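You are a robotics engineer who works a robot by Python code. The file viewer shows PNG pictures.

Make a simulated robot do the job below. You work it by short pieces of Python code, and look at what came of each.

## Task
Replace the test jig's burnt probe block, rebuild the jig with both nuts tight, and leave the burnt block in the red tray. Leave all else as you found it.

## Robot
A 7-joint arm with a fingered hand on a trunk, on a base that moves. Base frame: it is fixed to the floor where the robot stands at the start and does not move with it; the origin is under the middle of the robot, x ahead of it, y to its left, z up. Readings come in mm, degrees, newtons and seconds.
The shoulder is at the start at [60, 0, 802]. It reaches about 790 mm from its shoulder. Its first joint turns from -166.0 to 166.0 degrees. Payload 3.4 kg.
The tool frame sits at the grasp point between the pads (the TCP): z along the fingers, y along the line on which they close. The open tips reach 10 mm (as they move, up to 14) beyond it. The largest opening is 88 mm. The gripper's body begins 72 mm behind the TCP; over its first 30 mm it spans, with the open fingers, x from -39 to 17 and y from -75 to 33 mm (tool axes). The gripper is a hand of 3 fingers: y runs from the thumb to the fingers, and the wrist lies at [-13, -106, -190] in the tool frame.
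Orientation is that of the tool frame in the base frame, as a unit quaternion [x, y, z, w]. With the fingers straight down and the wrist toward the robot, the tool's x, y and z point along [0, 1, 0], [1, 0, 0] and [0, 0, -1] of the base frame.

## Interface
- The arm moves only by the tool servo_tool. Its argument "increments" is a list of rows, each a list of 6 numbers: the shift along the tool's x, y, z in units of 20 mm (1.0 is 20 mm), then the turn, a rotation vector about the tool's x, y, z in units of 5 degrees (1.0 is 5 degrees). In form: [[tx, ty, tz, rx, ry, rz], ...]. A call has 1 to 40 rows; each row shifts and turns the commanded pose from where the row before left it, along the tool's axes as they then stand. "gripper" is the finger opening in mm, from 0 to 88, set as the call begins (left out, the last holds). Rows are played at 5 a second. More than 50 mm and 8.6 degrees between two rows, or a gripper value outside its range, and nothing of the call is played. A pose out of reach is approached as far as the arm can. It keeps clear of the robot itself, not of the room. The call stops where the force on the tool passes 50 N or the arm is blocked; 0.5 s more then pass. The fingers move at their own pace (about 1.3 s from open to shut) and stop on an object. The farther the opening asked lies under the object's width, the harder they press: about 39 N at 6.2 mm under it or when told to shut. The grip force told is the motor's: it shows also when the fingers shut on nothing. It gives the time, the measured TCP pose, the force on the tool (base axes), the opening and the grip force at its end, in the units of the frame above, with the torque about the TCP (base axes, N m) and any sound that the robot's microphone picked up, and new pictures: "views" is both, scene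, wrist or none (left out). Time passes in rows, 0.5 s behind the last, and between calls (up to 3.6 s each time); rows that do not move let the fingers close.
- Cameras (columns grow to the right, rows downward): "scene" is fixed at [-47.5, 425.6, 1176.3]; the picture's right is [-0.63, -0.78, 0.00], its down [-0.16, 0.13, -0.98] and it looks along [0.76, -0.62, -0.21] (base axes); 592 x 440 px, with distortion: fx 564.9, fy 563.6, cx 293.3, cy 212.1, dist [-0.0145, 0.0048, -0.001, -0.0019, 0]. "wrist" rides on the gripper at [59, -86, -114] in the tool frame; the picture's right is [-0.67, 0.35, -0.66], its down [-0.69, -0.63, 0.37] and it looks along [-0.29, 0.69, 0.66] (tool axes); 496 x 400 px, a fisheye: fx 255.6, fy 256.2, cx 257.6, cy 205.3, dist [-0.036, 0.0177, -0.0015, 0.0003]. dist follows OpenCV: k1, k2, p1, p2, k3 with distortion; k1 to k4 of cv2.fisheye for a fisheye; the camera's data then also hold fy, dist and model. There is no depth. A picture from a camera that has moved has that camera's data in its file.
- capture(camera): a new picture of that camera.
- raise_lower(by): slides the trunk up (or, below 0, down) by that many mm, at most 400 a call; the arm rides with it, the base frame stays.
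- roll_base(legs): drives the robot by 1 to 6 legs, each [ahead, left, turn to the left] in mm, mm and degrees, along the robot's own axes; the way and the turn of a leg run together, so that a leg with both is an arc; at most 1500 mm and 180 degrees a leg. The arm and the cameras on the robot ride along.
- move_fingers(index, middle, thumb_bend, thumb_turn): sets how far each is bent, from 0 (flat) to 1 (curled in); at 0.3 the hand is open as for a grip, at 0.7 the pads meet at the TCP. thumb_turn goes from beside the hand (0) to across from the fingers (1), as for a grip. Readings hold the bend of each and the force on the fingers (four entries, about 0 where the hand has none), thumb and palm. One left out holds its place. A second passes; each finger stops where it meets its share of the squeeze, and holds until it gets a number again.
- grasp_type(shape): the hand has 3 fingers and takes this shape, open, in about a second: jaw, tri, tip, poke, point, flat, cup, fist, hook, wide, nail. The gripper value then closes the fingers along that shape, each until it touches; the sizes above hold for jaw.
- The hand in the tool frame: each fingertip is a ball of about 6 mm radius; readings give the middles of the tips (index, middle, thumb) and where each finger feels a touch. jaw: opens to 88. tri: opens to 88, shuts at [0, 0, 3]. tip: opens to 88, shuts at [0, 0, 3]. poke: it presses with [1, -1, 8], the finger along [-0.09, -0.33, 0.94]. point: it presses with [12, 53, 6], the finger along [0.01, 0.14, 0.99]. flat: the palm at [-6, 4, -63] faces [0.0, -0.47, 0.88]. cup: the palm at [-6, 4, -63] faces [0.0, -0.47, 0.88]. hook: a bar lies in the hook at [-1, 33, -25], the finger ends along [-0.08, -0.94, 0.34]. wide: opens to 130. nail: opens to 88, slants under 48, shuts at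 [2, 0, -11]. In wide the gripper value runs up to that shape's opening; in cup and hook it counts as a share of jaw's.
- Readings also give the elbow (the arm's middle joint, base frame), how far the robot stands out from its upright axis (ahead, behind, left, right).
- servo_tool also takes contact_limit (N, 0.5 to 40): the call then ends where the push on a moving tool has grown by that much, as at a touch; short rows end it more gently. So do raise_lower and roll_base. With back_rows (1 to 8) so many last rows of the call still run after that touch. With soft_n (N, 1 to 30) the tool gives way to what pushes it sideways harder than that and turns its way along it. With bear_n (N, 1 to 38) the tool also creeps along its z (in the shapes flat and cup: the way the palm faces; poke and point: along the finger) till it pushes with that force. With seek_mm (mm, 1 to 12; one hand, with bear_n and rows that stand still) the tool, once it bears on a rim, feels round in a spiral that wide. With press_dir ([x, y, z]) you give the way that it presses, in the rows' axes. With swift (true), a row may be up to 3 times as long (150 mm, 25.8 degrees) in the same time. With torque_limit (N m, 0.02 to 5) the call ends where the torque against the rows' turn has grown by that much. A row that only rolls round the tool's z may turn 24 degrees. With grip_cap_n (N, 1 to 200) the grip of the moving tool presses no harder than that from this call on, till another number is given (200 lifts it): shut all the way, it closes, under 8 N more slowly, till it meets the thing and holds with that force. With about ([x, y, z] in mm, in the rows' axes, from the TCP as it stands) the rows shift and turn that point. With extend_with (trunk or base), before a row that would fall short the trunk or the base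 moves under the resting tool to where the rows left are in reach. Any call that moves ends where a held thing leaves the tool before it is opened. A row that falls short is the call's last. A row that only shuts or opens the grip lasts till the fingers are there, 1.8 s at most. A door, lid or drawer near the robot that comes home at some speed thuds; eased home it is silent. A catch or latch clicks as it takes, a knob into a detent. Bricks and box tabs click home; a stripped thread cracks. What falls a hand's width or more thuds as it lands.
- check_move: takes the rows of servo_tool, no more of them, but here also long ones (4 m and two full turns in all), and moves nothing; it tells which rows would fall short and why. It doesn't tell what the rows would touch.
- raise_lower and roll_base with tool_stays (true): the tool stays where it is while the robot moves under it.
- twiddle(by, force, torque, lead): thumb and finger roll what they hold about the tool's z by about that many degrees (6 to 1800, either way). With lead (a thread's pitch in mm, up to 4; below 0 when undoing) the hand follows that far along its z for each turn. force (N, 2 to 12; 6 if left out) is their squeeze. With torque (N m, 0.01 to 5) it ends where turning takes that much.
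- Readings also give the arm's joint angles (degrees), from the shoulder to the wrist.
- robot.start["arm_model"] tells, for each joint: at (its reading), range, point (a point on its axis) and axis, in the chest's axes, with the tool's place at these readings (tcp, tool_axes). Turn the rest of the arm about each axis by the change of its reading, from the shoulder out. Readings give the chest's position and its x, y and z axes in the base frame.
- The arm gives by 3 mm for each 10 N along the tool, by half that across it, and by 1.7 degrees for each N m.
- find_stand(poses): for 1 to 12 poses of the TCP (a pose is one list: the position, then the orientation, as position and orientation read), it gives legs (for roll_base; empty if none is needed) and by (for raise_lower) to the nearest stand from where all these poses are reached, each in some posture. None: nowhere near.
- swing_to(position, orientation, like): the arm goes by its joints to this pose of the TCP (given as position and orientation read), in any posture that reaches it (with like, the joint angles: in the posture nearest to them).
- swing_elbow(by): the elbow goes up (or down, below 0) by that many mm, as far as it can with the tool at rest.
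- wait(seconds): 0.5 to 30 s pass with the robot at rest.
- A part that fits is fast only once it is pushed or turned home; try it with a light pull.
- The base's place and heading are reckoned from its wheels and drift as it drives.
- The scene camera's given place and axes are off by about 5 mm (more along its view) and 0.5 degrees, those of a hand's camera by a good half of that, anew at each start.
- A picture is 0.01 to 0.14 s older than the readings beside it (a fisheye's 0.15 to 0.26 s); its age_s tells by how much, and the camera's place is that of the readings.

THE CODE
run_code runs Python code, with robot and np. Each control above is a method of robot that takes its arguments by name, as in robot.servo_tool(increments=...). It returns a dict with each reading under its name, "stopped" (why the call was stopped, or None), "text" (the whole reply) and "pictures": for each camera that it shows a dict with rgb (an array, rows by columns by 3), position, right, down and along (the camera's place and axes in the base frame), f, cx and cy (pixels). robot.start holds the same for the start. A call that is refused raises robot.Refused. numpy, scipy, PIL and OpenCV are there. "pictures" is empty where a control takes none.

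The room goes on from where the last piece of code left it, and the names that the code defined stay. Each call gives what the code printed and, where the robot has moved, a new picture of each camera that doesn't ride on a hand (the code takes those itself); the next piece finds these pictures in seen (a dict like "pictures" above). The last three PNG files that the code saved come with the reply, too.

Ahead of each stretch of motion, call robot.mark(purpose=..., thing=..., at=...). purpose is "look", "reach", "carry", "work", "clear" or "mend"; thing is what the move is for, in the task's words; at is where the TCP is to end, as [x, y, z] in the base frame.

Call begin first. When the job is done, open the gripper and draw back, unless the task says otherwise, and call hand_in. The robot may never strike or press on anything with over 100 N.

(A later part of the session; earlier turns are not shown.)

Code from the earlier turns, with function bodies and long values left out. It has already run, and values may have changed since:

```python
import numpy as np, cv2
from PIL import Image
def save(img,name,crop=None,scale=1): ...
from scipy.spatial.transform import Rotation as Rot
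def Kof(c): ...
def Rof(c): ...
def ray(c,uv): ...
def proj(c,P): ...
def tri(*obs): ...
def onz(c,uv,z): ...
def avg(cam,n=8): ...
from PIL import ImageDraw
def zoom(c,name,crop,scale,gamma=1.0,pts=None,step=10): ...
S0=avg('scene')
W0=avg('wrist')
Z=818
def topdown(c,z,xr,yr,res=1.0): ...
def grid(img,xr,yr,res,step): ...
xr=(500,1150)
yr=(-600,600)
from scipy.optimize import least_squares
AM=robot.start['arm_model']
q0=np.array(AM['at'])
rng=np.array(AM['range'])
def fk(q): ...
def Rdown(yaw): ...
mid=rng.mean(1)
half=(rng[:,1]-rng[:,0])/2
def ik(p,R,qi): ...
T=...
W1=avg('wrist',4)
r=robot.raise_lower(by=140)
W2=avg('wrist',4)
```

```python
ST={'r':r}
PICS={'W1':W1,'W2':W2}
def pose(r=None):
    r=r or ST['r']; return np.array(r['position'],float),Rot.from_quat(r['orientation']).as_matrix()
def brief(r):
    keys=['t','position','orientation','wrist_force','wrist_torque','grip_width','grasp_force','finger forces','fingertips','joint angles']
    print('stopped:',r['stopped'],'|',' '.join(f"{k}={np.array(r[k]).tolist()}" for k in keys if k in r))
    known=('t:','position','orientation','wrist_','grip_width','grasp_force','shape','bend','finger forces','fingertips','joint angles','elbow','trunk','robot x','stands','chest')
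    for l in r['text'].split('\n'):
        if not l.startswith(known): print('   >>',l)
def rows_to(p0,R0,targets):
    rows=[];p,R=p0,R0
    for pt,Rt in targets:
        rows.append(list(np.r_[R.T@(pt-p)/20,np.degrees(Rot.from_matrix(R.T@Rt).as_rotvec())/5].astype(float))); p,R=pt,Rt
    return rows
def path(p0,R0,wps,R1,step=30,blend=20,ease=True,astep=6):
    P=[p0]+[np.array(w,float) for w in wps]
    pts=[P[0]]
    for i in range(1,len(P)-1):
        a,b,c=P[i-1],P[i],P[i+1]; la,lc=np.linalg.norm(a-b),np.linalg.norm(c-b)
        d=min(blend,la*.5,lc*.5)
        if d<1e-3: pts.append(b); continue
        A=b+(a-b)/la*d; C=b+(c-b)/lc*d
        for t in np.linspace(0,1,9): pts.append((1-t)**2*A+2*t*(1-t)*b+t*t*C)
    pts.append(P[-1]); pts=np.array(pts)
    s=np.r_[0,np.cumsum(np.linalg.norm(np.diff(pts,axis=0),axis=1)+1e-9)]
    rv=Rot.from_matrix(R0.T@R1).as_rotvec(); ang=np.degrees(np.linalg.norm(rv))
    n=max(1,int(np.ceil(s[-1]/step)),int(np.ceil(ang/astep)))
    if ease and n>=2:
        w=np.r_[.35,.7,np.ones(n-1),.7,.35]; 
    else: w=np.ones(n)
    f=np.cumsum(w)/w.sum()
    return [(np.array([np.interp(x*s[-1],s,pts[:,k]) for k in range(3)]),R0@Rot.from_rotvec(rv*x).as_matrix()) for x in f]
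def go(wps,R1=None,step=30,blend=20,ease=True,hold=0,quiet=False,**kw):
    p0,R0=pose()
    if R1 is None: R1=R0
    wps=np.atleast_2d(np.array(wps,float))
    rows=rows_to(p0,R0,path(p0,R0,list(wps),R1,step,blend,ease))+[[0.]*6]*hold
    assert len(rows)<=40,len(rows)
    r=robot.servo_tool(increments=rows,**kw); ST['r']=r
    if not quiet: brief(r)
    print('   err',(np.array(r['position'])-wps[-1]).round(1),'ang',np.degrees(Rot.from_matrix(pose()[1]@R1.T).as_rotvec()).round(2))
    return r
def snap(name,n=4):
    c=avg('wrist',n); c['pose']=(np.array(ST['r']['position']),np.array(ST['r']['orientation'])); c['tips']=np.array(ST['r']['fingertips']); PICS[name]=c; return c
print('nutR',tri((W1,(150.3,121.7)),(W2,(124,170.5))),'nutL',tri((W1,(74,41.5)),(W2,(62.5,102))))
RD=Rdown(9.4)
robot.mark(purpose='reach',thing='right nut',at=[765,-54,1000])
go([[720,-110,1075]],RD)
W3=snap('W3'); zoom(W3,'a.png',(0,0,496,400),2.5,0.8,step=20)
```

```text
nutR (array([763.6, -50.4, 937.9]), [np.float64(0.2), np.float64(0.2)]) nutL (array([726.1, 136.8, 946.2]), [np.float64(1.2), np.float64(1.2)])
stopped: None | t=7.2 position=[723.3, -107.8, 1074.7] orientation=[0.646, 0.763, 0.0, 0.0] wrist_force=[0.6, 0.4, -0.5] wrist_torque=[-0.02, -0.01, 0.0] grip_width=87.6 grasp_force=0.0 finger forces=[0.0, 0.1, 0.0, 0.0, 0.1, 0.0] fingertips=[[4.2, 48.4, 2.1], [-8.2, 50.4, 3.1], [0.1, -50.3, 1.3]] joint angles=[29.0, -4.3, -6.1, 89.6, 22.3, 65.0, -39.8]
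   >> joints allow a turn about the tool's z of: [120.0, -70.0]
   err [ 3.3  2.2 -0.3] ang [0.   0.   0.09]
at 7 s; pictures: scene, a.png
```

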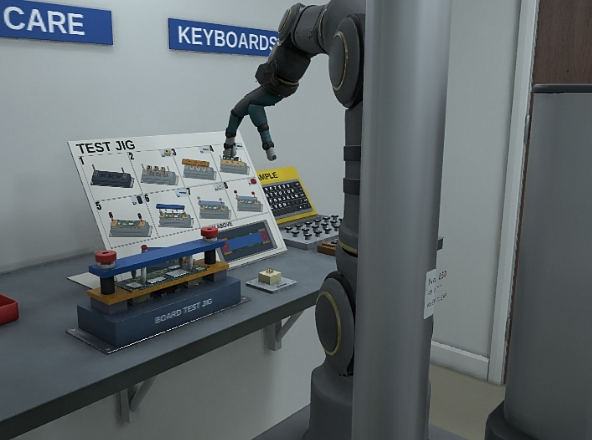

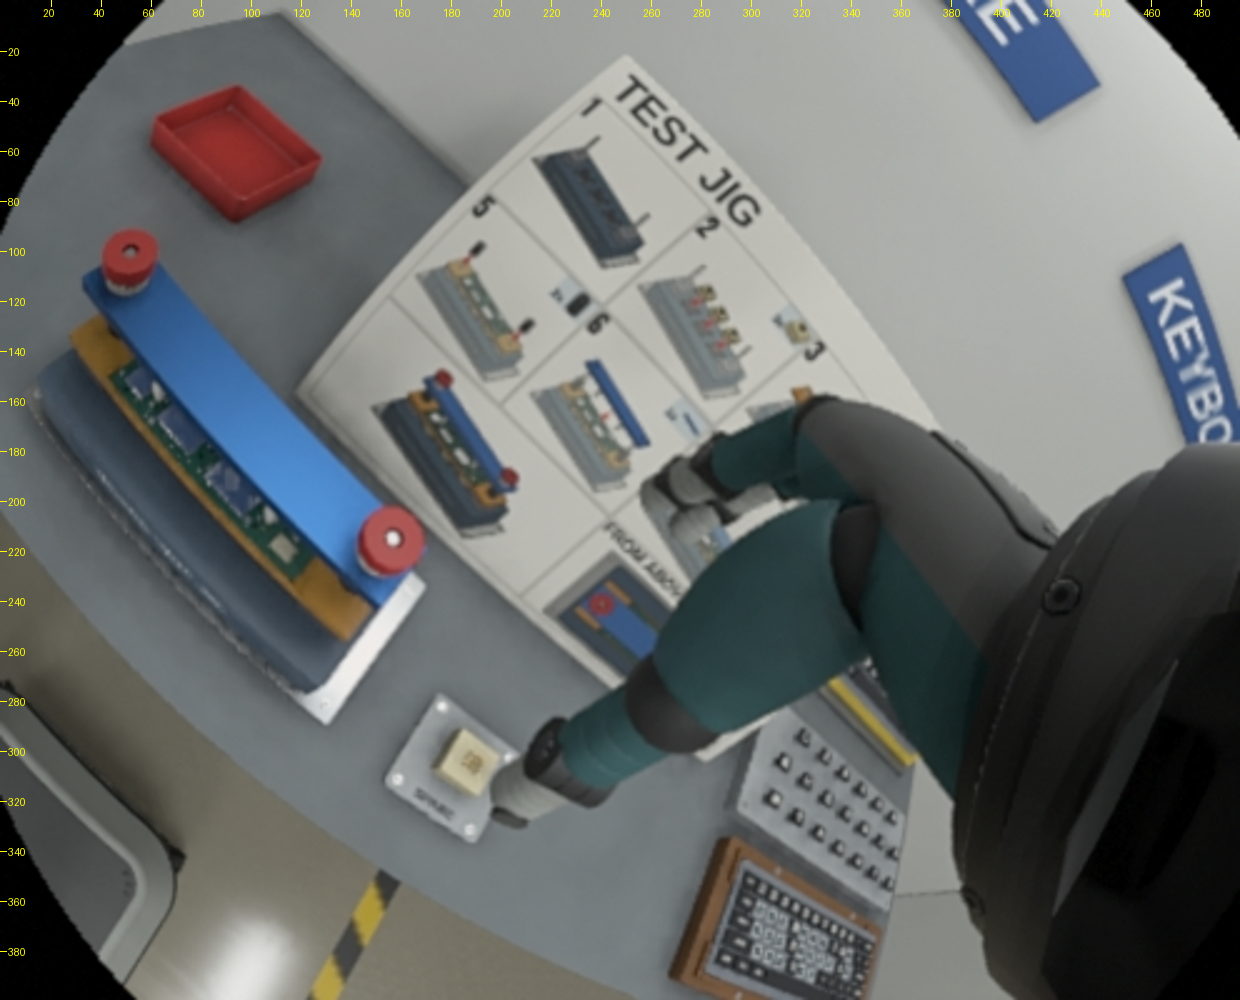

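```python
print('nutR',tri((W1,(150.3,121.7)),(W2,(124,170.5)),(W3,(156.5,214.5))),'nutL',tri((W1,(74,41.5)),(W2,(62.5,102)),(W3,(52,99.5))))
r=robot.grasp_type(shape='tip'); ST['r']=r; brief(r)
go([[764,-52,985]],RD,gripper=50)
W4=snap('W4'); zoom(W4,'a.png',(0,0,496,400),2.5,0.8,step=20)
zoom(W4,'b.png',(130,180,300,330),7,0.8,step=10)
S4=avg('scene'); zoom(S4,'c.png',(160,160,280,280),8,0.7)
```

```text
nutR (array([766.2, -48.9, 934.5]), [np.float64(0.3), np.float64(0.7), np.float64(0.5)]) nutL (array([728.7, 140.4, 942.9]), [np.float64(1.7), np.float64(1.3), np.float64(1.3)])
stopped: None | t=8.1 position=[723.3, -107.8, 1074.8] orientation=[0.646, 0.763, 0.0, 0.0] wrist_force=[0.1, -0.1, -0.4] wrist_torque=[0.02, 0.03, -0.02] grip_width=88.0 grasp_force=0.1 finger forces=[0.1, 0.0, 0.1, 0.1, 0.1, 0.1] fingertips=[[1.5, 48.7, 2.0], [-6.6, -3.0, -38.2], [0.1, -50.3, 1.3]] joint angles=[29.0, -4.3, -6.1, 89.6, 22.3, 65.1, -39.8]
stopped: None | t=10.0 position=[763.1, -53.7, 985.9] orientation=[0.646, 0.763, 0.0, 0.0] wrist_force=[-0.6, 0.5, 0.5] wrist_torque=[0.02, 0.01, -0.04] grip_width=48.6 grasp_force=0.1 finger forces=[0.1, 0.0, 0.0, 0.0, 0.0, 0.0] fingertips=[[0.1, 31.0, 2.9], [-7.9, -2.8, -40.3], [-0.6, -30.9, 3.3]] joint angles=[23.7, -1.1, -0.5, 102.4, 20.3, 46.2, -34.6]
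   >> joints allow a turn about the tool's z of: [140.0, -100.0]
   err [-0.9 -1.7  0.9] ang [0.   0.   0.09]
at 10 s; pictures: scene, a.png, b.png, c.png
```

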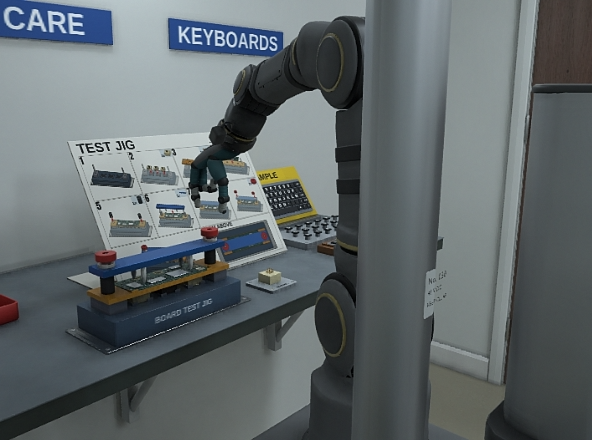

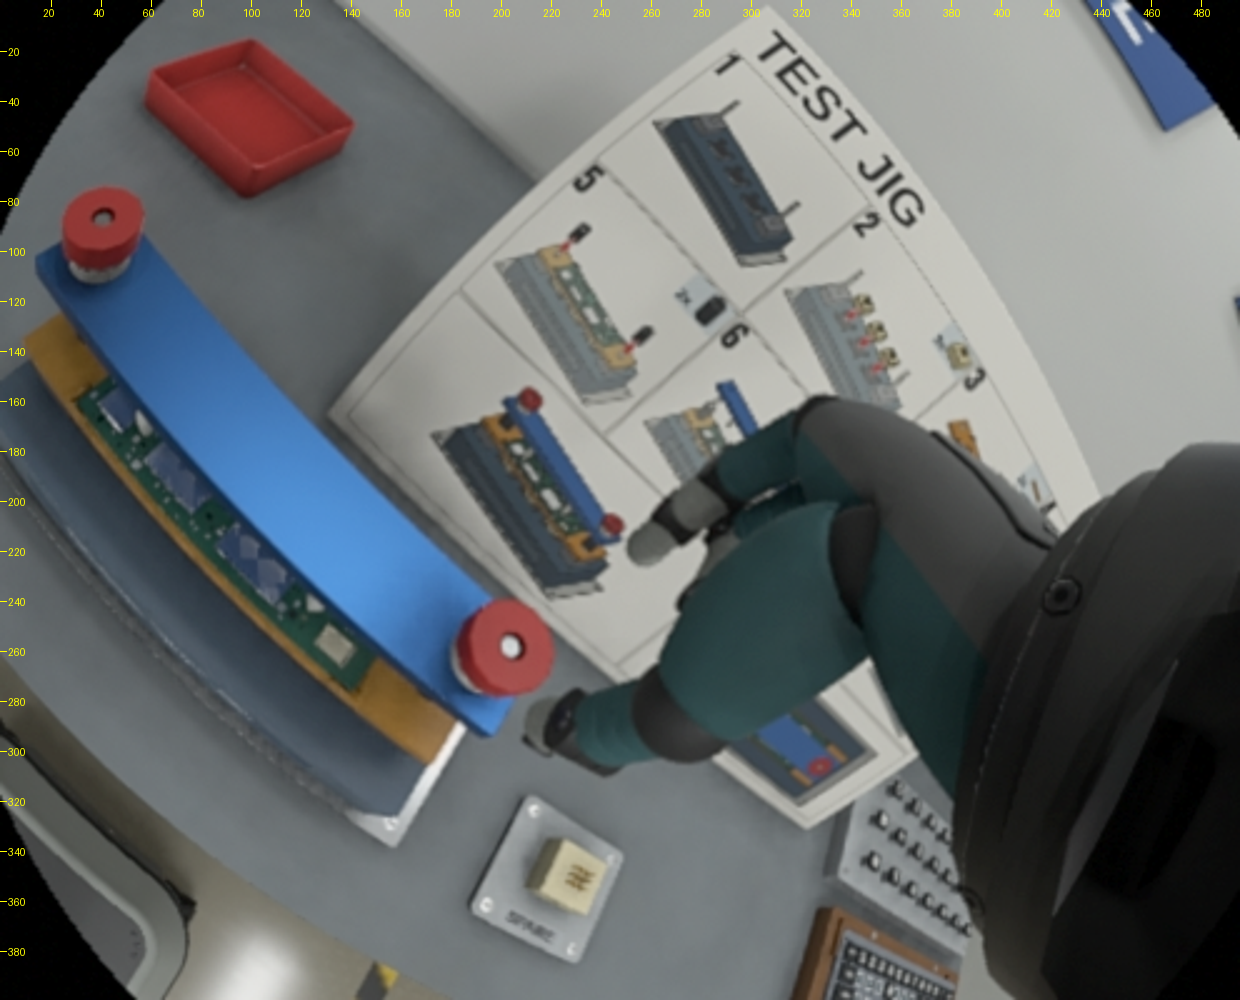

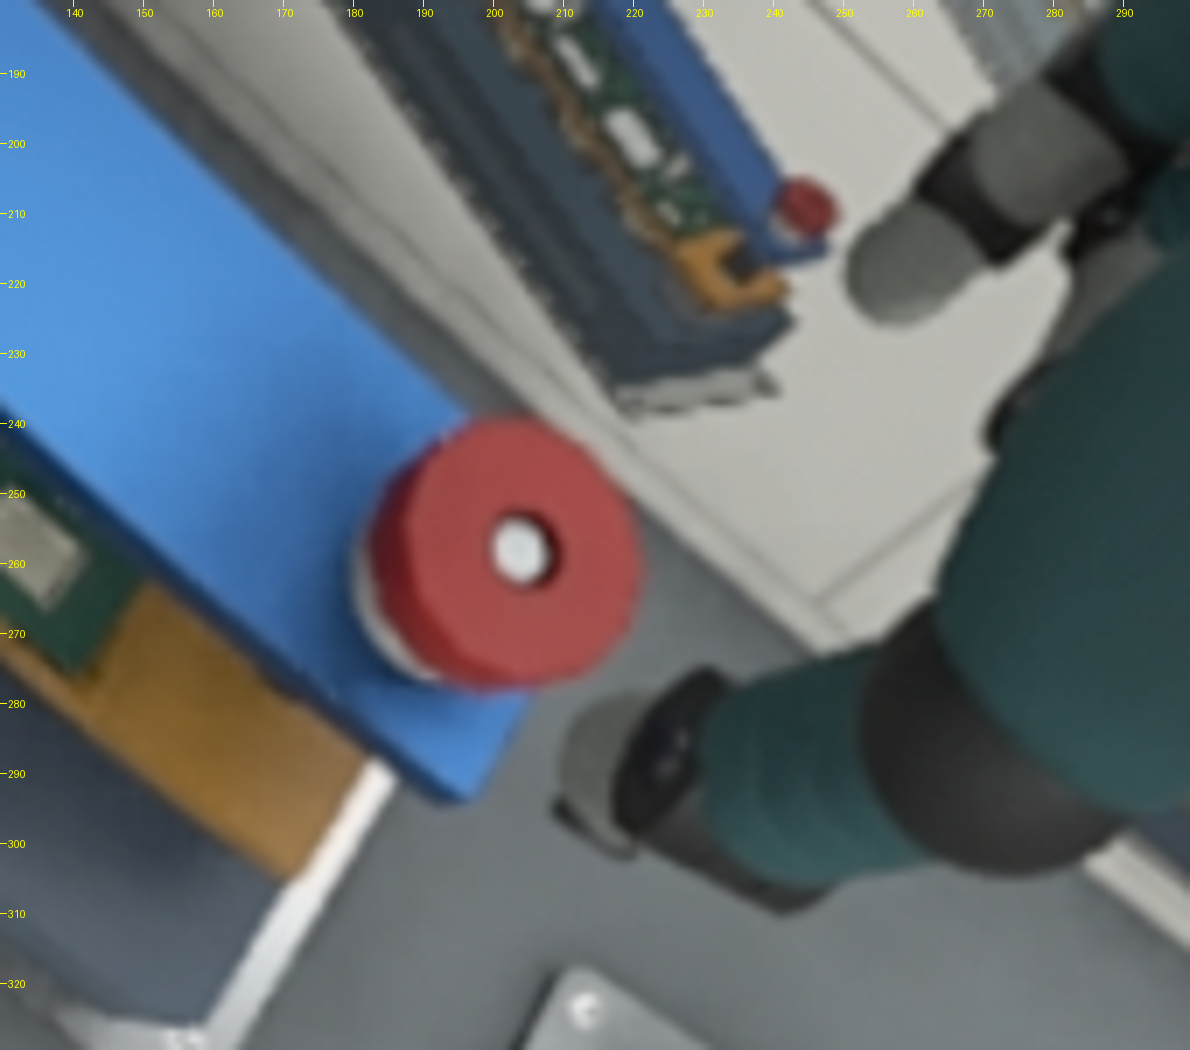

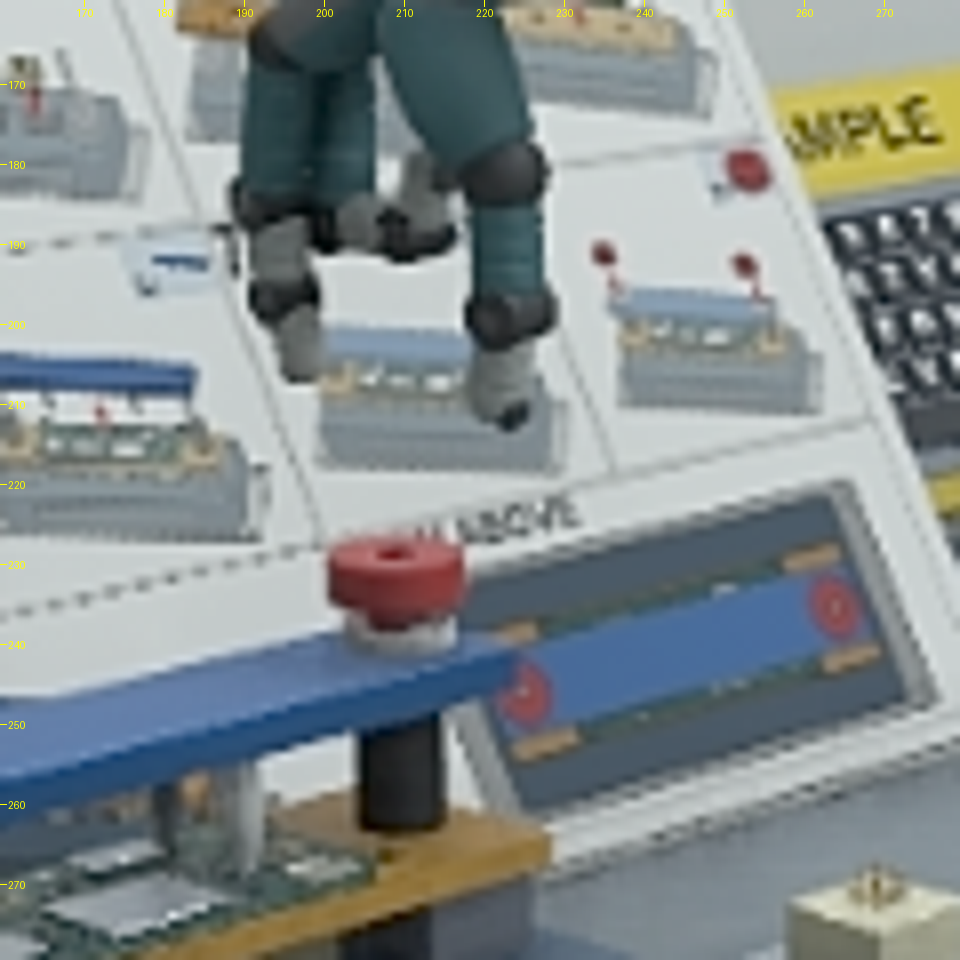

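```python
def tipsW(c):
    p,q=c['pose']; return p+Rot.from_quat(q).apply(c['tips'])
print(proj(W4,tipsW(W4)),proj(S4,tipsW(W4)))
print(tri((W3,(156.8,214.7)),(W4,(204.6,258.0))))
for n in ['W1','W2','W3','W4']:
    c=PICS[n]; p,q=c['pose']; R=Rot.from_quat(q).as_matrix(); print(n,R.T@(c['position']-p),(R.T@Rof(c)).round(4).ravel())
def mosaic(items,name,half=14,scale=8,cols=5,gamma=0.8):
    tiles=[]
    for lab,c,uv in items:
        u,v=uv; u0,v0=int(round(u)),int(round(v))
        img=(255*(c['rgb']/255.)**gamma).astype(np.uint8)
        im=Image.fromarray(img).crop((u0-half,v0-half,u0+half+1,v0+half+1)).resize(((2*half+1)*scale,)*2,Image.BICUBIC)
        d=ImageDraw.Draw(im); X=(u-u0+half+.5)*scale;Y=(v-v0+half+.5)*scale
        d.line([X-4,Y,X+4,Y],fill='lime');d.line([X,Y-4,X,Y+4],fill='lime'); d.text((2,2),f'{lab} {u:.1f},{v:.1f}',fill='yellow'); tiles.append(im)
    w=tiles[0].width+2; rows=(len(tiles)+cols-1)//cols
    M=Image.new('RGB',(w*cols,w*rows))
    for i,t in enumerate(tiles): M.paste(t,((i%cols)*w,(i//cols)*w))
    M.save(name)
PICS['S']=S0
OBS={'nutR':{'W1':(150.3,121.7),'W2':(124,170.5),'W3':(156.8,214.7),'W4':(204.6,258.0),'S':(208.8,228.3)},
'nutL':{'W1':(74,41.5),'W2':(62.5,102),'W3':(52,99.5),'W4':(41,86),'S':(105,252.3)},
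'sFL':{'W1':(145,224.5),'W2':(126.5,244.5),'W3':(158.5,311),'W4':(194,361)},
'sFR':{'W1':(170.3,247.8),'W2':(146.3,262.8),'W3':(187.5,331),'W4':(228.3,378.8)},
'sBL':{'W1':(163.5,202.5),'W2':(141,226),'W3':(176,281.5),'W4':(213,323.7)},
'fFR':{'W1':(121.3,196.5),'W2':(108.5,223),'W3':(129,282),'W4':(155.7,328.3),'S':(243.5,298.3)},
'cTL':{'W2':(191.5,42),'W3':(250,22),'W4':(306.5,1.5),'S':(67.5,140.7)},
'cBR':{'W1':(265.5,241),'W2':(227.5,255.5),'W3':(281.5,303.5),'W4':(322,330.5),'S':(286.5,249)},
}
it=[(k+' '+n,PICS[n],uv) for k,o in OBS.items() for n,uv in o.items()]
mosaic(it[:20],'a.png');mosaic(it[20:],'b.png')
```

```text
[[263.06427496 219.04582796]
 [308.42094429 246.13094645]
 [225.2259292  295.0756959 ]] [[198.81974781 205.30681545]
 [214.61385124 182.02009216]
 [223.2657592  210.41948255]]
(array([769.2, -48.8, 931. ]), [np.float64(0.4), np.float64(0.4)])
W1 [  58.52806719  -87.1779522  -115.7       ] [-0.6701 -0.6853 -0.2854  0.3477 -0.6294  0.6949 -0.6558  0.3664  0.66  ]
W2 [  57.86926307  -85.56055394 -113.7       ] [-0.67   -0.6864 -0.2828  0.3505 -0.6283  0.6945 -0.6544  0.3662  0.6616]
W3 [  58.9190312   -87.37876036 -113.3       ] [-0.6709 -0.6847 -0.2848  0.348  -0.6298  0.6945 -0.6549  0.3668  0.6608]
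W4 [  59.04965207  -85.73469887 -114.1       ] [-0.6696 -0.6857 -0.2853  0.3504 -0.6304  0.6927 -0.6549  0.3639  0.6624]
at 10 s; pictures: a.png, b.png
```

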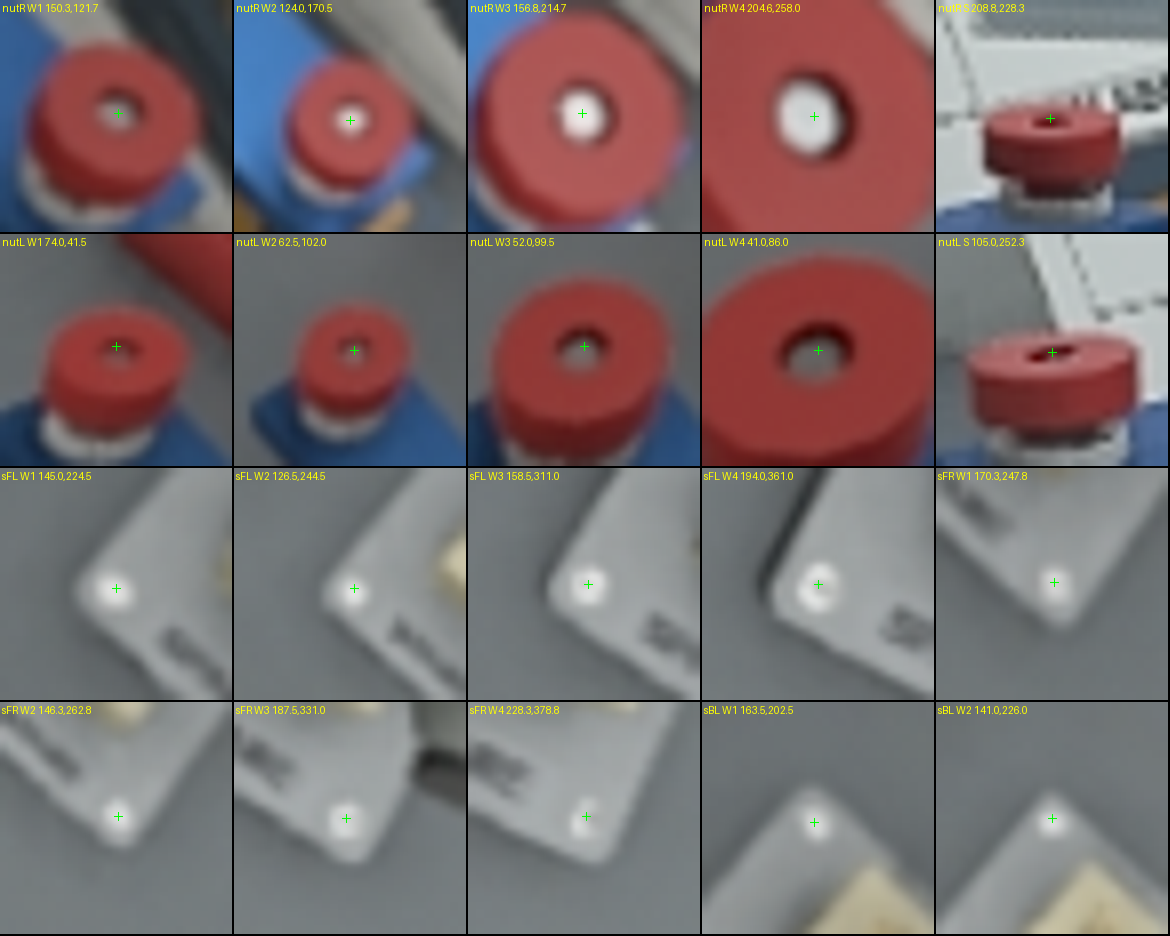

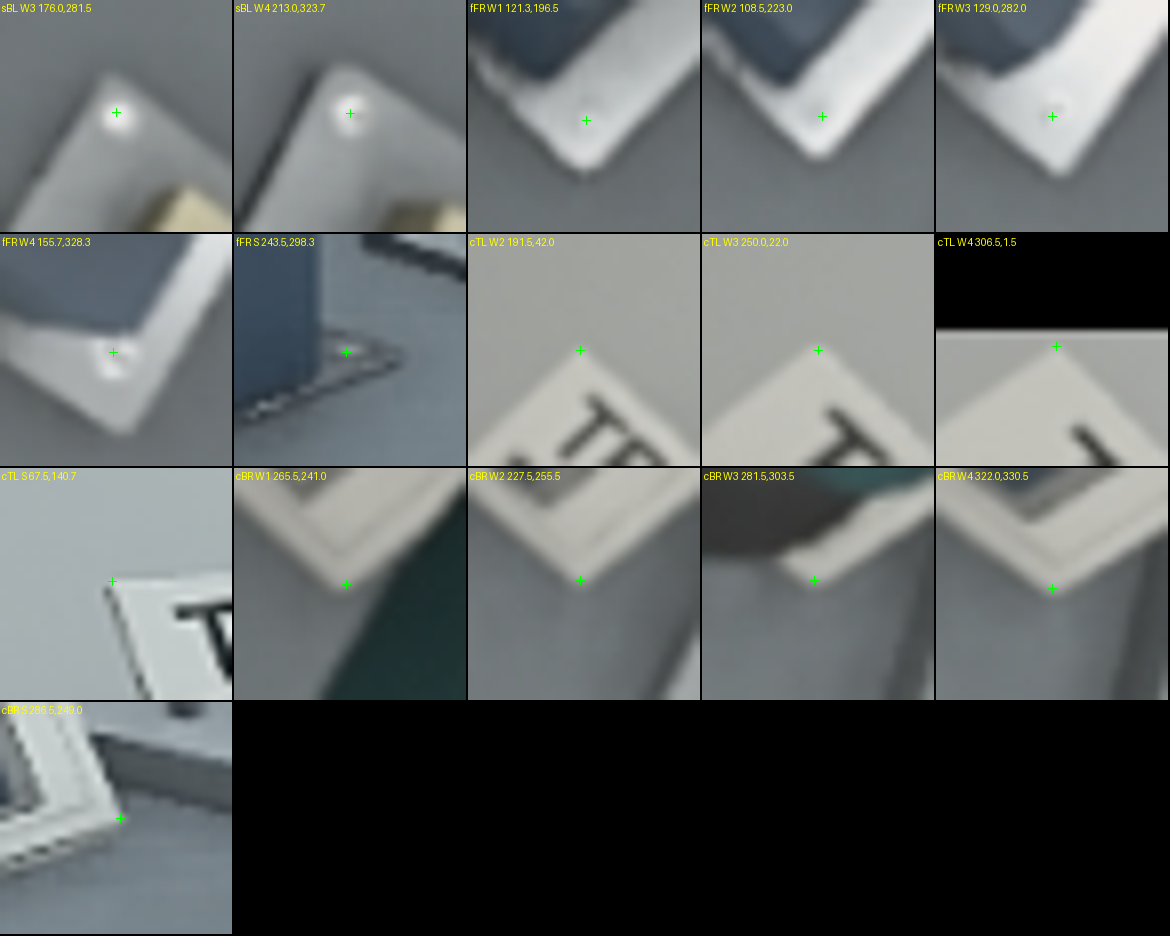

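```python
OBS['nutL']['W1']=(74.5,41.9); OBS['nutL']['W4']=(40.9,86.2);OBS['nutL']['W2']=(62.4,101.8);OBS['nutL']['W3']=(51.8,99.7)
OBS['nutR']['W1']=(150.5,121.6);OBS['nutR']['W3']=(157.2,214.9);OBS['nutR']['W4']=(204.8,258.0)
OBS['sFR']['W4']=(228.5,379.2);OBS['sFR']['W3']=(187.5,331.3);OBS['sFL']['W4']=(194.1,361.3)
OBS['fFR']['W4']=(155.7,328.9);OBS['fFR']['W3']=(129.2,281.6);OBS['fFR']['W1']=(121.2,196.4);OBS['fFR']['W2']=(108.2,222.8)
OBS['cBR']['W4']=(322,331.2);OBS['cBR']['W3']=(281.7,304);OBS['cBR']['W1']=(265.3,241.7);OBS['cBR']['W2']=(227.5,256)
CAMP=np.array([59,-86,-114.]); 
CAMR=Rot.from_matrix([Rot.from_quat(PICS[n]['pose'][1]).as_matrix().T@Rof(PICS[n]) for n in ['W1','W2','W3','W4']]).mean().as_matrix()
def adj(c,dp,dr,local=True):
    R=Rof(c); o=dict(c)
    o['position']=np.array(c['position'])+(R@dp if local else dp); R=R@Rot.from_rotvec(np.radians(dr)).as_matrix()
    o['right'],o['down'],o['along']=R.T; return o
def camfromtool(c,p,R):
    o=dict(c); o['position']=p+R@CAMP; o['right'],o['down'],o['along']=(R@CAMR).T; return o
def toolfromcam(c):
    R=Rof(c)@CAMR.T; return np.array(c['position'])-R@CAMP,R
TIPOBS=[('W4','W4',0,(258.5,218)),('W4','W4',2,(220.5,290)),('S','W4',0,(197,204.3)),('S','W4',2,(222,209.3))]
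def BA(mode='cam',sp=0.3,sa=0.05,verbose=True):
    names=[n for n in PICS if n!='S' and any(n in o for o in OBS.values())]; keys=list(OBS)
    base={n:(PICS[n] if mode=='cam' else camfromtool(PICS[n],PICS[n]['pose'][0],Rot.from_quat(PICS[n]['pose'][1]).as_matrix())) for n in names}
    P0=np.array([tri(*[(PICS[n],uv) for n,uv in OBS[k].items()])[0] for k in keys])
    def un(x):
        nb={n:adj(base[n],x[12+6*i:15+6*i],x[15+6*i:18+6*i]) for i,n in enumerate(names)}
        cams={n:adj(nb[n],x[:3],x[3:6]) for n in names}; cams['S']=adj(PICS['S'],x[6:9],x[9:12])
        return nb,cams,x[12+6*len(names):].reshape(-1,3)
    def f(x):
        nb,cams,P=un(x); res=[]
        for k,p in zip(keys,P):
            for n,uv in OBS[k].items(): res+=list((proj(cams[n],p)-uv)/0.35)
        for cn,pn,i,uv in TIPOBS:
            p,R=toolfromcam(nb[pn]); res+=list((proj(cams[cn],p+R@PICS[pn]['tips'][i])-uv)/(1.5 if cn!='S' else .6))
        res+=list(x[:3]/2.5)+list(x[3:6]/.3)+list(x[6:9]/np.array([6,6,10]))+list(x[9:12]/.6)
        for i in range(len(names)): res+=list(x[12+6*i:15+6*i]/sp)+list(x[15+6*i:18+6*i]/sa)
        return np.array(res)
    r=least_squares(f,np.r_[np.zeros(12+6*len(names)),P0.ravel()]); nb,cams,P=un(r.x)
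    if verbose:
        print(mode,'cost',round(r.cost,1),'mount',r.x[:6].round(2),'scene',r.x[6:12].round(2))
        for k,p in zip(keys,P): print('  ',k,p.round(1),{n:(proj(cams[n],p)-uv).round(1).tolist() for n,uv in OBS[k].items()})
        print('  ',r.x[12:12+6*len(names)].reshape(-1,6).round(2))
    return r.x,cams,dict(zip(keys,P))
x,cams,PT=BA('tool');x,cams,PT=BA('cam'); x,cams,PT=BA('cam',0.7,0.12)
```

```text
tool cost 38.9 mount [ 4.29  0.68 -8.79  0.02  0.11  0.23] scene [ -1.82  -4.21 -12.87  -0.4    0.33  -0.18]
   nutR [762.8 -50.1 943.8] {'W1': [0.1, -0.2], 'W2': [0.2, -0.4], 'W3': [-0.4, 0.1], 'W4': [0.2, 0.3], 'S': [-0.3, 0.4]}
   nutL [729.1 144.3 945.6] {'W1': [0.3, 0.5], 'W2': [-0.1, -0.1], 'W3': [0.2, 0.6], 'W4': [-0.3, -0.5], 'S': [-0.1, -0.1]}
   sFL [ 721.8 -152.6  823.1] {'W1': [-0.1, -0.1], 'W2': [-0.2, 0.4], 'W3': [-0.1, -0.3], 'W4': [0.2, 0.0]}
   sFR [ 731.1 -208.8  822.2] {'W1': [0.2, 0.0], 'W2': [-0.0, 0.0], 'W3': [-0.2, -0.1], 'W4': [0.0, 0.1]}
   sBL [ 777.6 -142.7  822.4] {'W1': [0.0, -0.4], 'W2': [0.1, 0.4], 'W3': [0.0, 0.3], 'W4': [-0.1, -0.2]}
   fFR [720.8 -91.6 819.2] {'W1': [0.3, -0.1], 'W2': [-0.2, 0.2], 'W3': [0.1, -0.5], 'W4': [-0.1, 0.3], 'S': [-0.0, 0.1]}
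   cTL [ 982.7  103.7 1086.3] {'W2': [-0.0, -0.5], 'W3': [-0.5, -0.1], 'W4': [0.4, 0.3], 'S': [-0.0, 0.2]}
   cBR [ 909.6 -339.5  821. ] {'W1': [-0.5, -0.1], 'W2': [0.4, 0.0], 'W3': [-0.2, 0.2], 'W4': [0.3, -0.1], 'S': [0.0, 0.0]}
   [[ 0.09 -0.2   0.25  0.03  0.03  0.02]
 [ 0.12  0.02 -0.19 -0.    0.01 -0.01]
 [-0.6   0.05  0.12  0.   -0.07 -0.02]
 [ 0.4   0.14 -0.16 -0.02  0.03  0.02]]
cam cost 46.2 mount [ 4.2   0.6  -8.81  0.03  0.1   0.07] scene [ -0.57  -4.27 -12.92  -0.38   0.28  -0.39]
   nutR [762.4 -50.4 943.7] {'W1': [0.1, -0.0], 'W2': [0.1, -0.6], 'W3': [-0.2, -0.3], 'W4': [0.2, 0.5], 'S': [-0.3, 0.4]}
   nutL [728.3 144.  945.1] {'W1': [0.4, 0.9], 'W2': [-0.1, -0.3], 'W3': [0.3, 0.3], 'W4': [-0.4, -0.5], 'S': [-0.0, -0.1]}
   sFL [ 721.5 -153.4  823.1] {'W1': [-0.1, -0.1], 'W2': [-0.3, 0.5], 'W3': [0.0, -0.3], 'W4': [0.2, -0.0]}
   sFR [ 730.9 -209.7  822.3] {'W1': [0.1, -0.1], 'W2': [-0.1, 0.2], 'W3': [-0.0, -0.1], 'W4': [-0.0, 0.1]}
   sBL [ 777.3 -143.4  822.4] {'W1': [-0.1, -0.4], 'W2': [0.0, 0.4], 'W3': [0.1, 0.3], 'W4': [-0.1, -0.2]}
   fFR [720.3 -92.3 819.3] {'W1': [0.3, -0.1], 'W2': [-0.3, 0.2], 'W3': [0.2, -0.4], 'W4': [-0.1, 0.3], 'S': [-0.0, 0.1]}
   cTL [ 982.4  104.2 1085.3] {'W2': [0.1, -0.5], 'W3': [-0.7, -0.0], 'W4': [0.6, 0.3], 'S': [-0.1, 0.2]}
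   cBR [ 909.7 -340.1  821.5] {'W1': [-0.8, -0.2], 'W2': [0.6, 0.2], 'W3': [-0.1, 0.1], 'W4': [0.3, -0.1], 'S': [0.0, 0.0]}
   [[-0.16 -0.11  0.37  0.01 -0.01  0.  ]
 [ 0.13 -0.   -0.3  -0.01  0.01  0.  ]
 [-0.3  -0.21  0.24  0.03 -0.01 -0.03]
 [ 0.32  0.33 -0.3  -0.03  0.02  0.02]]
cam cost 35.7 mount [ 3.95  0.69 -8.46  0.02  0.16  0.04] scene [-0.49 -3.76 -8.69 -0.3   0.28 -0.39]
   nutR [761.7 -51.  944.7] {'W1': [0.1, -0.1], 'W2': [0.1, -0.5], 'W3': [-0.1, -0.1], 'W4': [0.1, 0.4], 'S': [-0.3, 0.4]}
   nutL [727.9 142.5 945.8] {'W1': [0.3, 0.7], 'W2': [0.1, -0.1], 'W3': [0.2, 0.2], 'W4': [-0.4, -0.4], 'S': [-0.1, -0.1]}
   sFL [ 721.  -153.5  824.9] {'W1': [-0.1, -0.1], 'W2': [-0.3, 0.3], 'W3': [0.0, -0.2], 'W4': [0.2, -0.1]}
   sFR [ 730.4 -209.4  824.2] {'W1': [0.1, 0.0], 'W2': [-0.1, -0.0], 'W3': [-0.0, 0.0], 'W4': [-0.0, -0.0]}
   sBL [ 776.5 -143.5  824.3] {'W1': [-0.1, -0.4], 'W2': [0.0, 0.3], 'W3': [0.1, 0.4], 'W4': [-0.1, -0.2]}
   fFR [719.9 -92.8 820.9] {'W1': [0.2, -0.0], 'W2': [-0.2, 0.1], 'W3': [0.1, -0.4], 'W4': [-0.1, 0.3], 'S': [-0.0, 0.1]}
   cTL [ 980.5  103.  1085.7] {'W2': [-0.1, -0.3], 'W3': [-0.3, -0.2], 'W4': [0.4, 0.3], 'S': [-0.1, 0.2]}
   cBR [ 908.2 -339.2  823.5] {'W1': [-0.6, -0.1], 'W2': [0.4, 0.1], 'W3': [-0.1, 0.2], 'W4': [0.3, -0.2], 'S': [0.0, 0.0]}
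   [[-0.53 -0.47  1.38  0.03 -0.03  0.02]
 [ 0.21 -0.18 -0.87 -0.01 -0.01  0.01]
 [-0.58 -0.26  0.45  0.01  0.01 -0.08]
 [ 0.87  0.93 -0.9  -0.01  0.03  0.06]]
at 10 s; pictures: none, as the robot has not moved
```

```python
x,cams,PT=BA('tool',0.4,0.07,verbose=False); MOUNT=x[:6].copy(); SCN=x[6:12].copy()
def fused(c):
    p1,R1=toolfromcam(c); p2=c['pose'][0]; R2=Rot.from_quat(c['pose'][1]).as_matrix()
    R=Rot.from_matrix([R1,R2,R2]).mean().as_matrix(); p1=np.array(c['position'])-R@CAMP
    return (p1+p2)/2,R
def CW(c):
    p,R=fused(c); return adj(camfromtool(c,p,R),MOUNT[:3],MOUNT[3:])
def CS(c): return adj(c,SCN[:3],SCN[3:])
for n in ['W1','W2','W3','W4']: print(n,toolfromcam(PICS[n])[0].round(1),PICS[n]['pose'][0])
RD=Rdown(9.8)
robot.mark(purpose='reach',thing='right nut',at=[762.5,-50.3,941])
go([[762.5,-50.3,965],[762.5,-50.3,941.5]],RD,step=15,contact_limit=5)
W5=snap('W5'); print(fused(W5)[0])
zoom(W5,'b.png',(150,180,320,330),7,0.8,step=10,pts=proj(CW(W5),np.r_[tipsW(W5),[PT['nutR']]]))
S5=avg('scene'); zoom(S5,'c.png',(170,190,250,270),12,0.7,pts=proj(CS(S5),np.r_[tipsW(W5),[PT['nutR']]]))
```

```text
W1 [ 638.3 -217.3 1082.5] [ 639.2 -216.6 1080.6]
W2 [ 639.1 -217.1 1221.6] [ 638.5 -216.3 1222. ]
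W3 [ 722.  -108.1 1074. ] [ 723.3 -107.8 1074.7]
W4 [763.1 -53.8 985.9] [763.1 -53.7 985.9]
stopped: None | t=12.2 position=[762.0, -51.1, 940.9] orientation=[0.646, 0.763, 0.0, 0.0] wrist_force=[0.6, 0.2, 0.0] wrist_torque=[-0.02, 0.02, -0.01] grip_width=48.6 grasp_force=0.0 finger forces=[0.0, 0.0, 0.1, 0.0, 0.0, 0.1] fingertips=[[0.1, 31.0, 2.9], [-7.9, -2.8, -40.3], [-0.6, -30.9, 3.3]] joint angles=[23.3, 0.2, -0.5, 109.3, 23.5, 38.5, -38.7]
   >> joints allow a turn about the tool's z of: [150.0, -110.0]
   err [-0.5 -0.8 -0.6] ang [ 0.    0.   -0.31]
[762.63094224 -51.3945946  941.39999728]
at 12 s; pictures: scene, b.png, c.png
```

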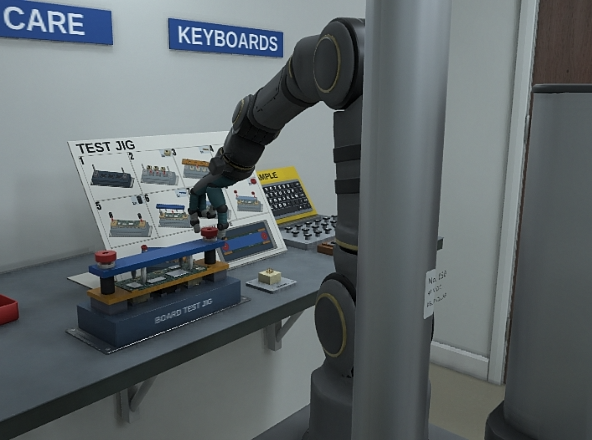

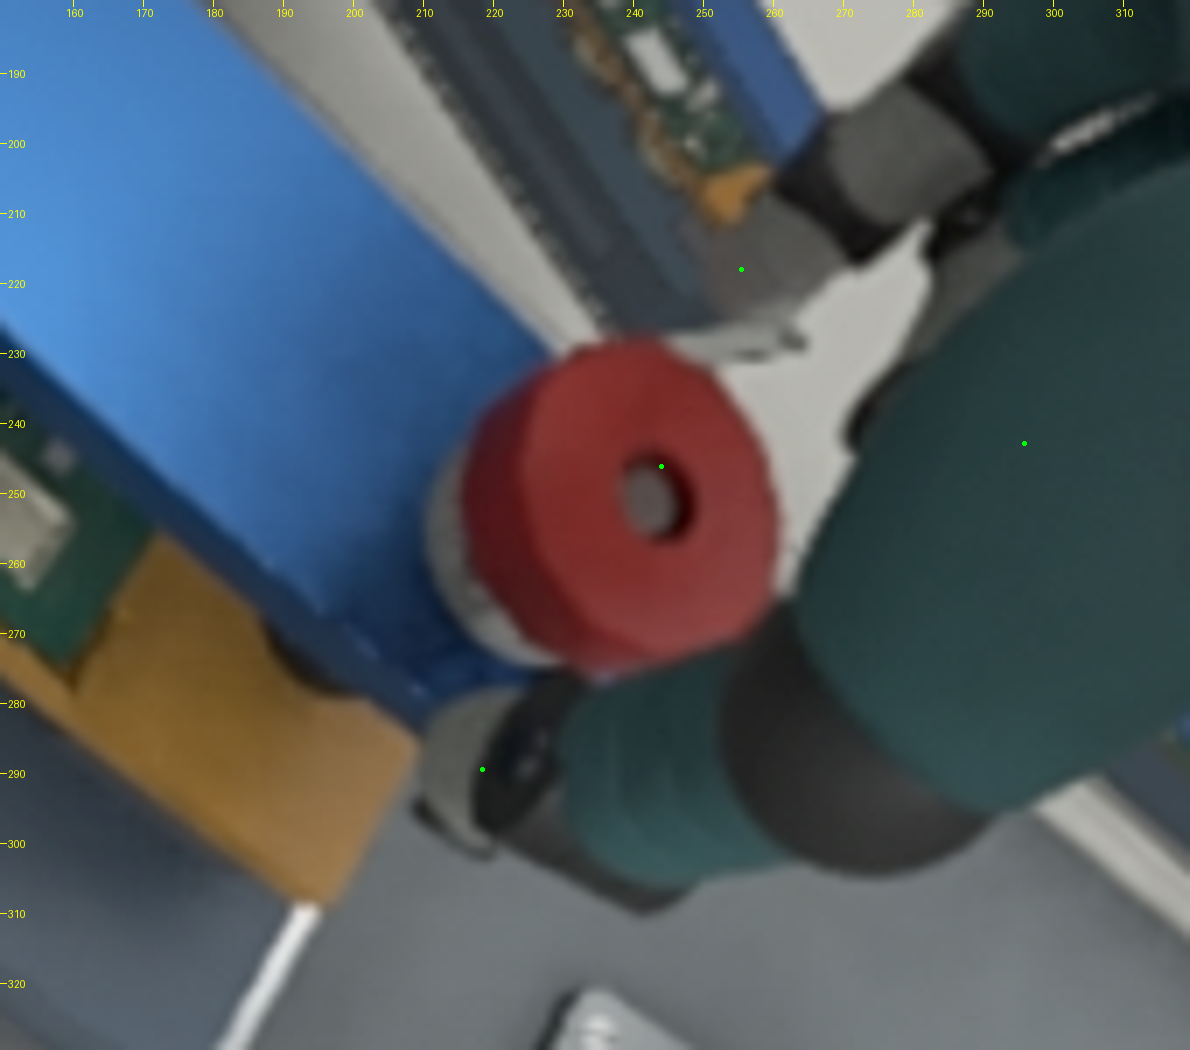

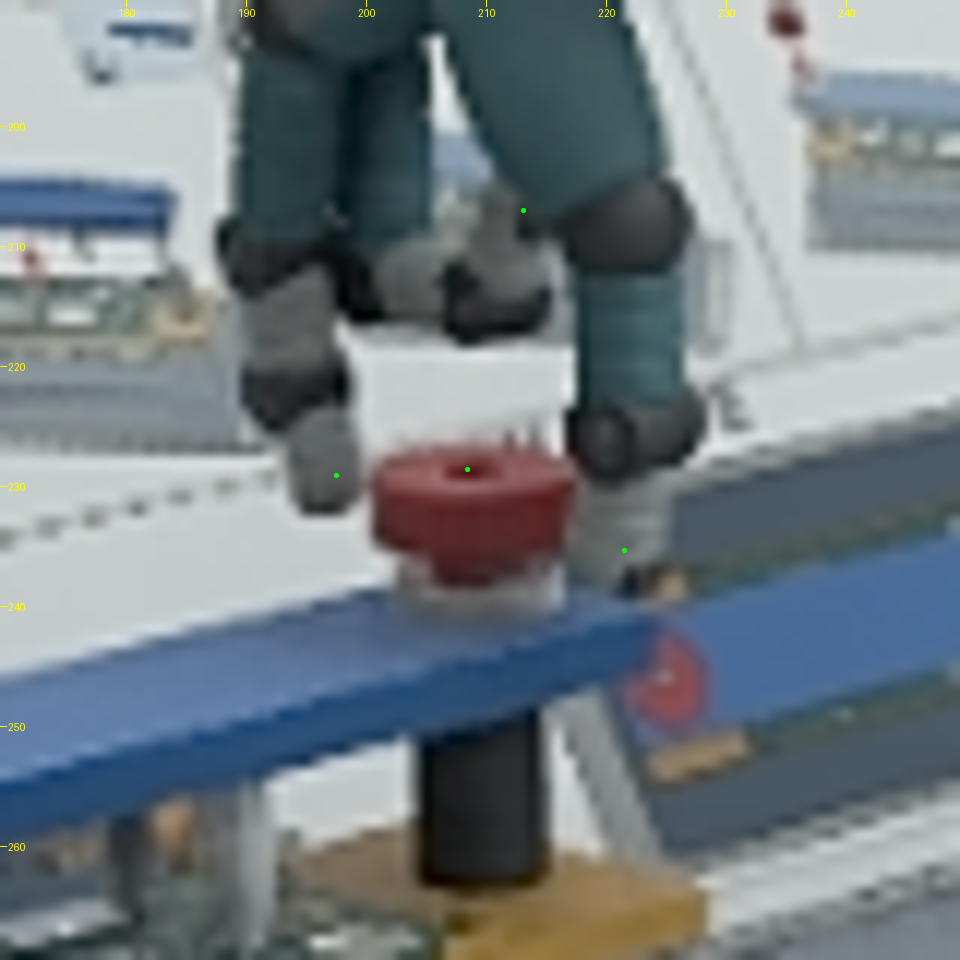

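```python
c=robot.capture(camera='wrist'); print(c['text'],c.get('taken')); c=c['pictures']['wrist']; print(c['position'],W5['position'],c['age_s'])
W5b=avg('wrist',4)
mosaic([('old',W5,(243.3,250.5)),('new',W5b,(243.3,250.5))],'a.png',half=25,scale=10,cols=2)
print(np.abs(W5b['rgb'].astype(int)-W5['rgb']).mean())
```

```text
taken 
[ 668.7   -7.7 1055.9] [ 668.7   -7.7 1055.9] 0.246
4.498951612903226
at 12 s; pictures: a.png
```

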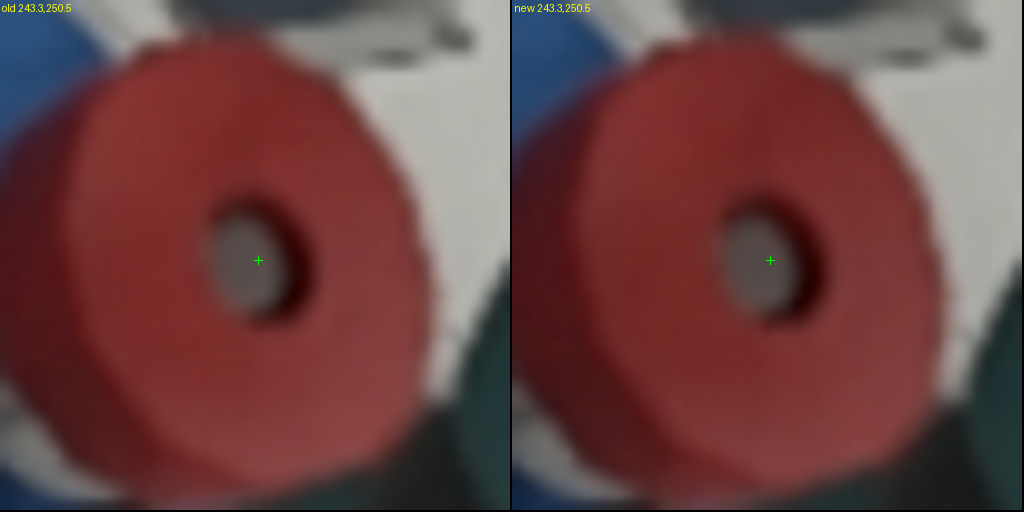

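```python
def still(n=1,**kw):
    r=robot.servo_tool(increments=[[0.]*6]*n,**kw); ST['r']=r; brief(r); return r
robot.mark(purpose='work',thing='right nut',at=[762.5,-50.3,941])
r=still(3,gripper=0,grip_cap_n=6); print(r['text'])
```

```text
stopped: None | t=14.0 position=[761.9, -51.2, 940.9] orientation=[0.646, 0.763, 0.0, 0.0] wrist_force=[-0.1, -0.3, 0.2] wrist_torque=[0.0, -0.02, -0.02] grip_width=23.9 grasp_force=6.1 finger forces=[5.7, 0.0, 0.1, 0.0, 6.4, 0.0] fingertips=[[-0.1, 16.9, 3.0], [-8.1, -2.4, -43.1], [0.0, -20.5, 3.3]] joint angles=[23.3, 0.2, -0.5, 109.3, 23.5, 38.5, -38.7]
   >> mean force: [0.0, -0.11, -0.01]
   >> touch: [[-0.5, 12.7, 2.8], -, [-0.1, -16.4, 2.9]]
   >> joints allow a turn about the tool's z of: [150.0, -110.0]
t: 14.0
position: [761.9, -51.2, 940.9]
orientation: [0.646, 0.763, 0.0, 0.0]
wrist_force: [-0.1, -0.3, 0.2]
mean force: [0.0, -0.11, -0.01]
wrist_torque: [0.0, -0.02, -0.02]
grip_width: 23.9
grasp_force: 6.1
shape: tip
bend: [0.59, 0.96, 0.58, 1.0]
finger forces: [5.7, 0.0, 0.1, 0.0, 6.4, 0.0]
fingertips: [[-0.1, 16.9, 3.0], [-8.1, -2.4, -43.1], [0.0, -20.5, 3.3]]
touch: [[-0.5, 12.7, 2.8], -, [-0.1, -16.4, 2.9]]
joint angles: [23.3, 0.2, -0.5, 109.3, 23.5, 38.5, -38.7]
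elbow: [367.7, -2.0, 1201.9]
joints allow a turn about the tool's z of: [150.0, -110.0]
trunk travel left (down, up): [-415.0, 175.0]
robot x, y, heading: [274.2, -1.7, 9.2]
stands out: [514.0, 271.0, 260.0, 253.0]
chest position: [272.3, -1.9, 941.9]
chest axes: [[0.9878, 0.156, 0.0005], [-0.156, 0.9878, -0.0003], [-0.0005, 0.0003, 1.0]]
at 14 s; pictures: scene
```

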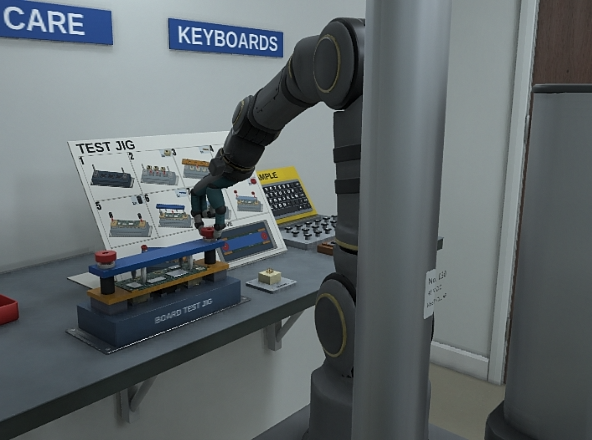

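```python
W6=snap('W6')
o,d=ray(CW(W5),(243.4,250.4)); p,R=fused(W5); o=R.T@(o-p); d=R.T@d; print(o+d*(-1.8-o[1])/d[1])
zoom(W6,'b.png',(150,180,320,330),7,0.8,step=10,pts=proj(CW(W6),np.r_[tipsW(W6),[PT['nutR']]]))
S5=avg('scene'); zoom(S5,'c.png',(170,190,250,270),12,0.7,pts=proj(CS(S5),np.r_[tipsW(W6),[PT['nutR']]]))
zoom(W5b,'a.png',(0,0,496,400),2.5,0.8,step=20,pts=proj(CW(W5),list(PT.values())))
```

```text
[-0.3684135  -1.8        -1.55785209]
at 14 s; pictures: b.png, c.png, a.png
```

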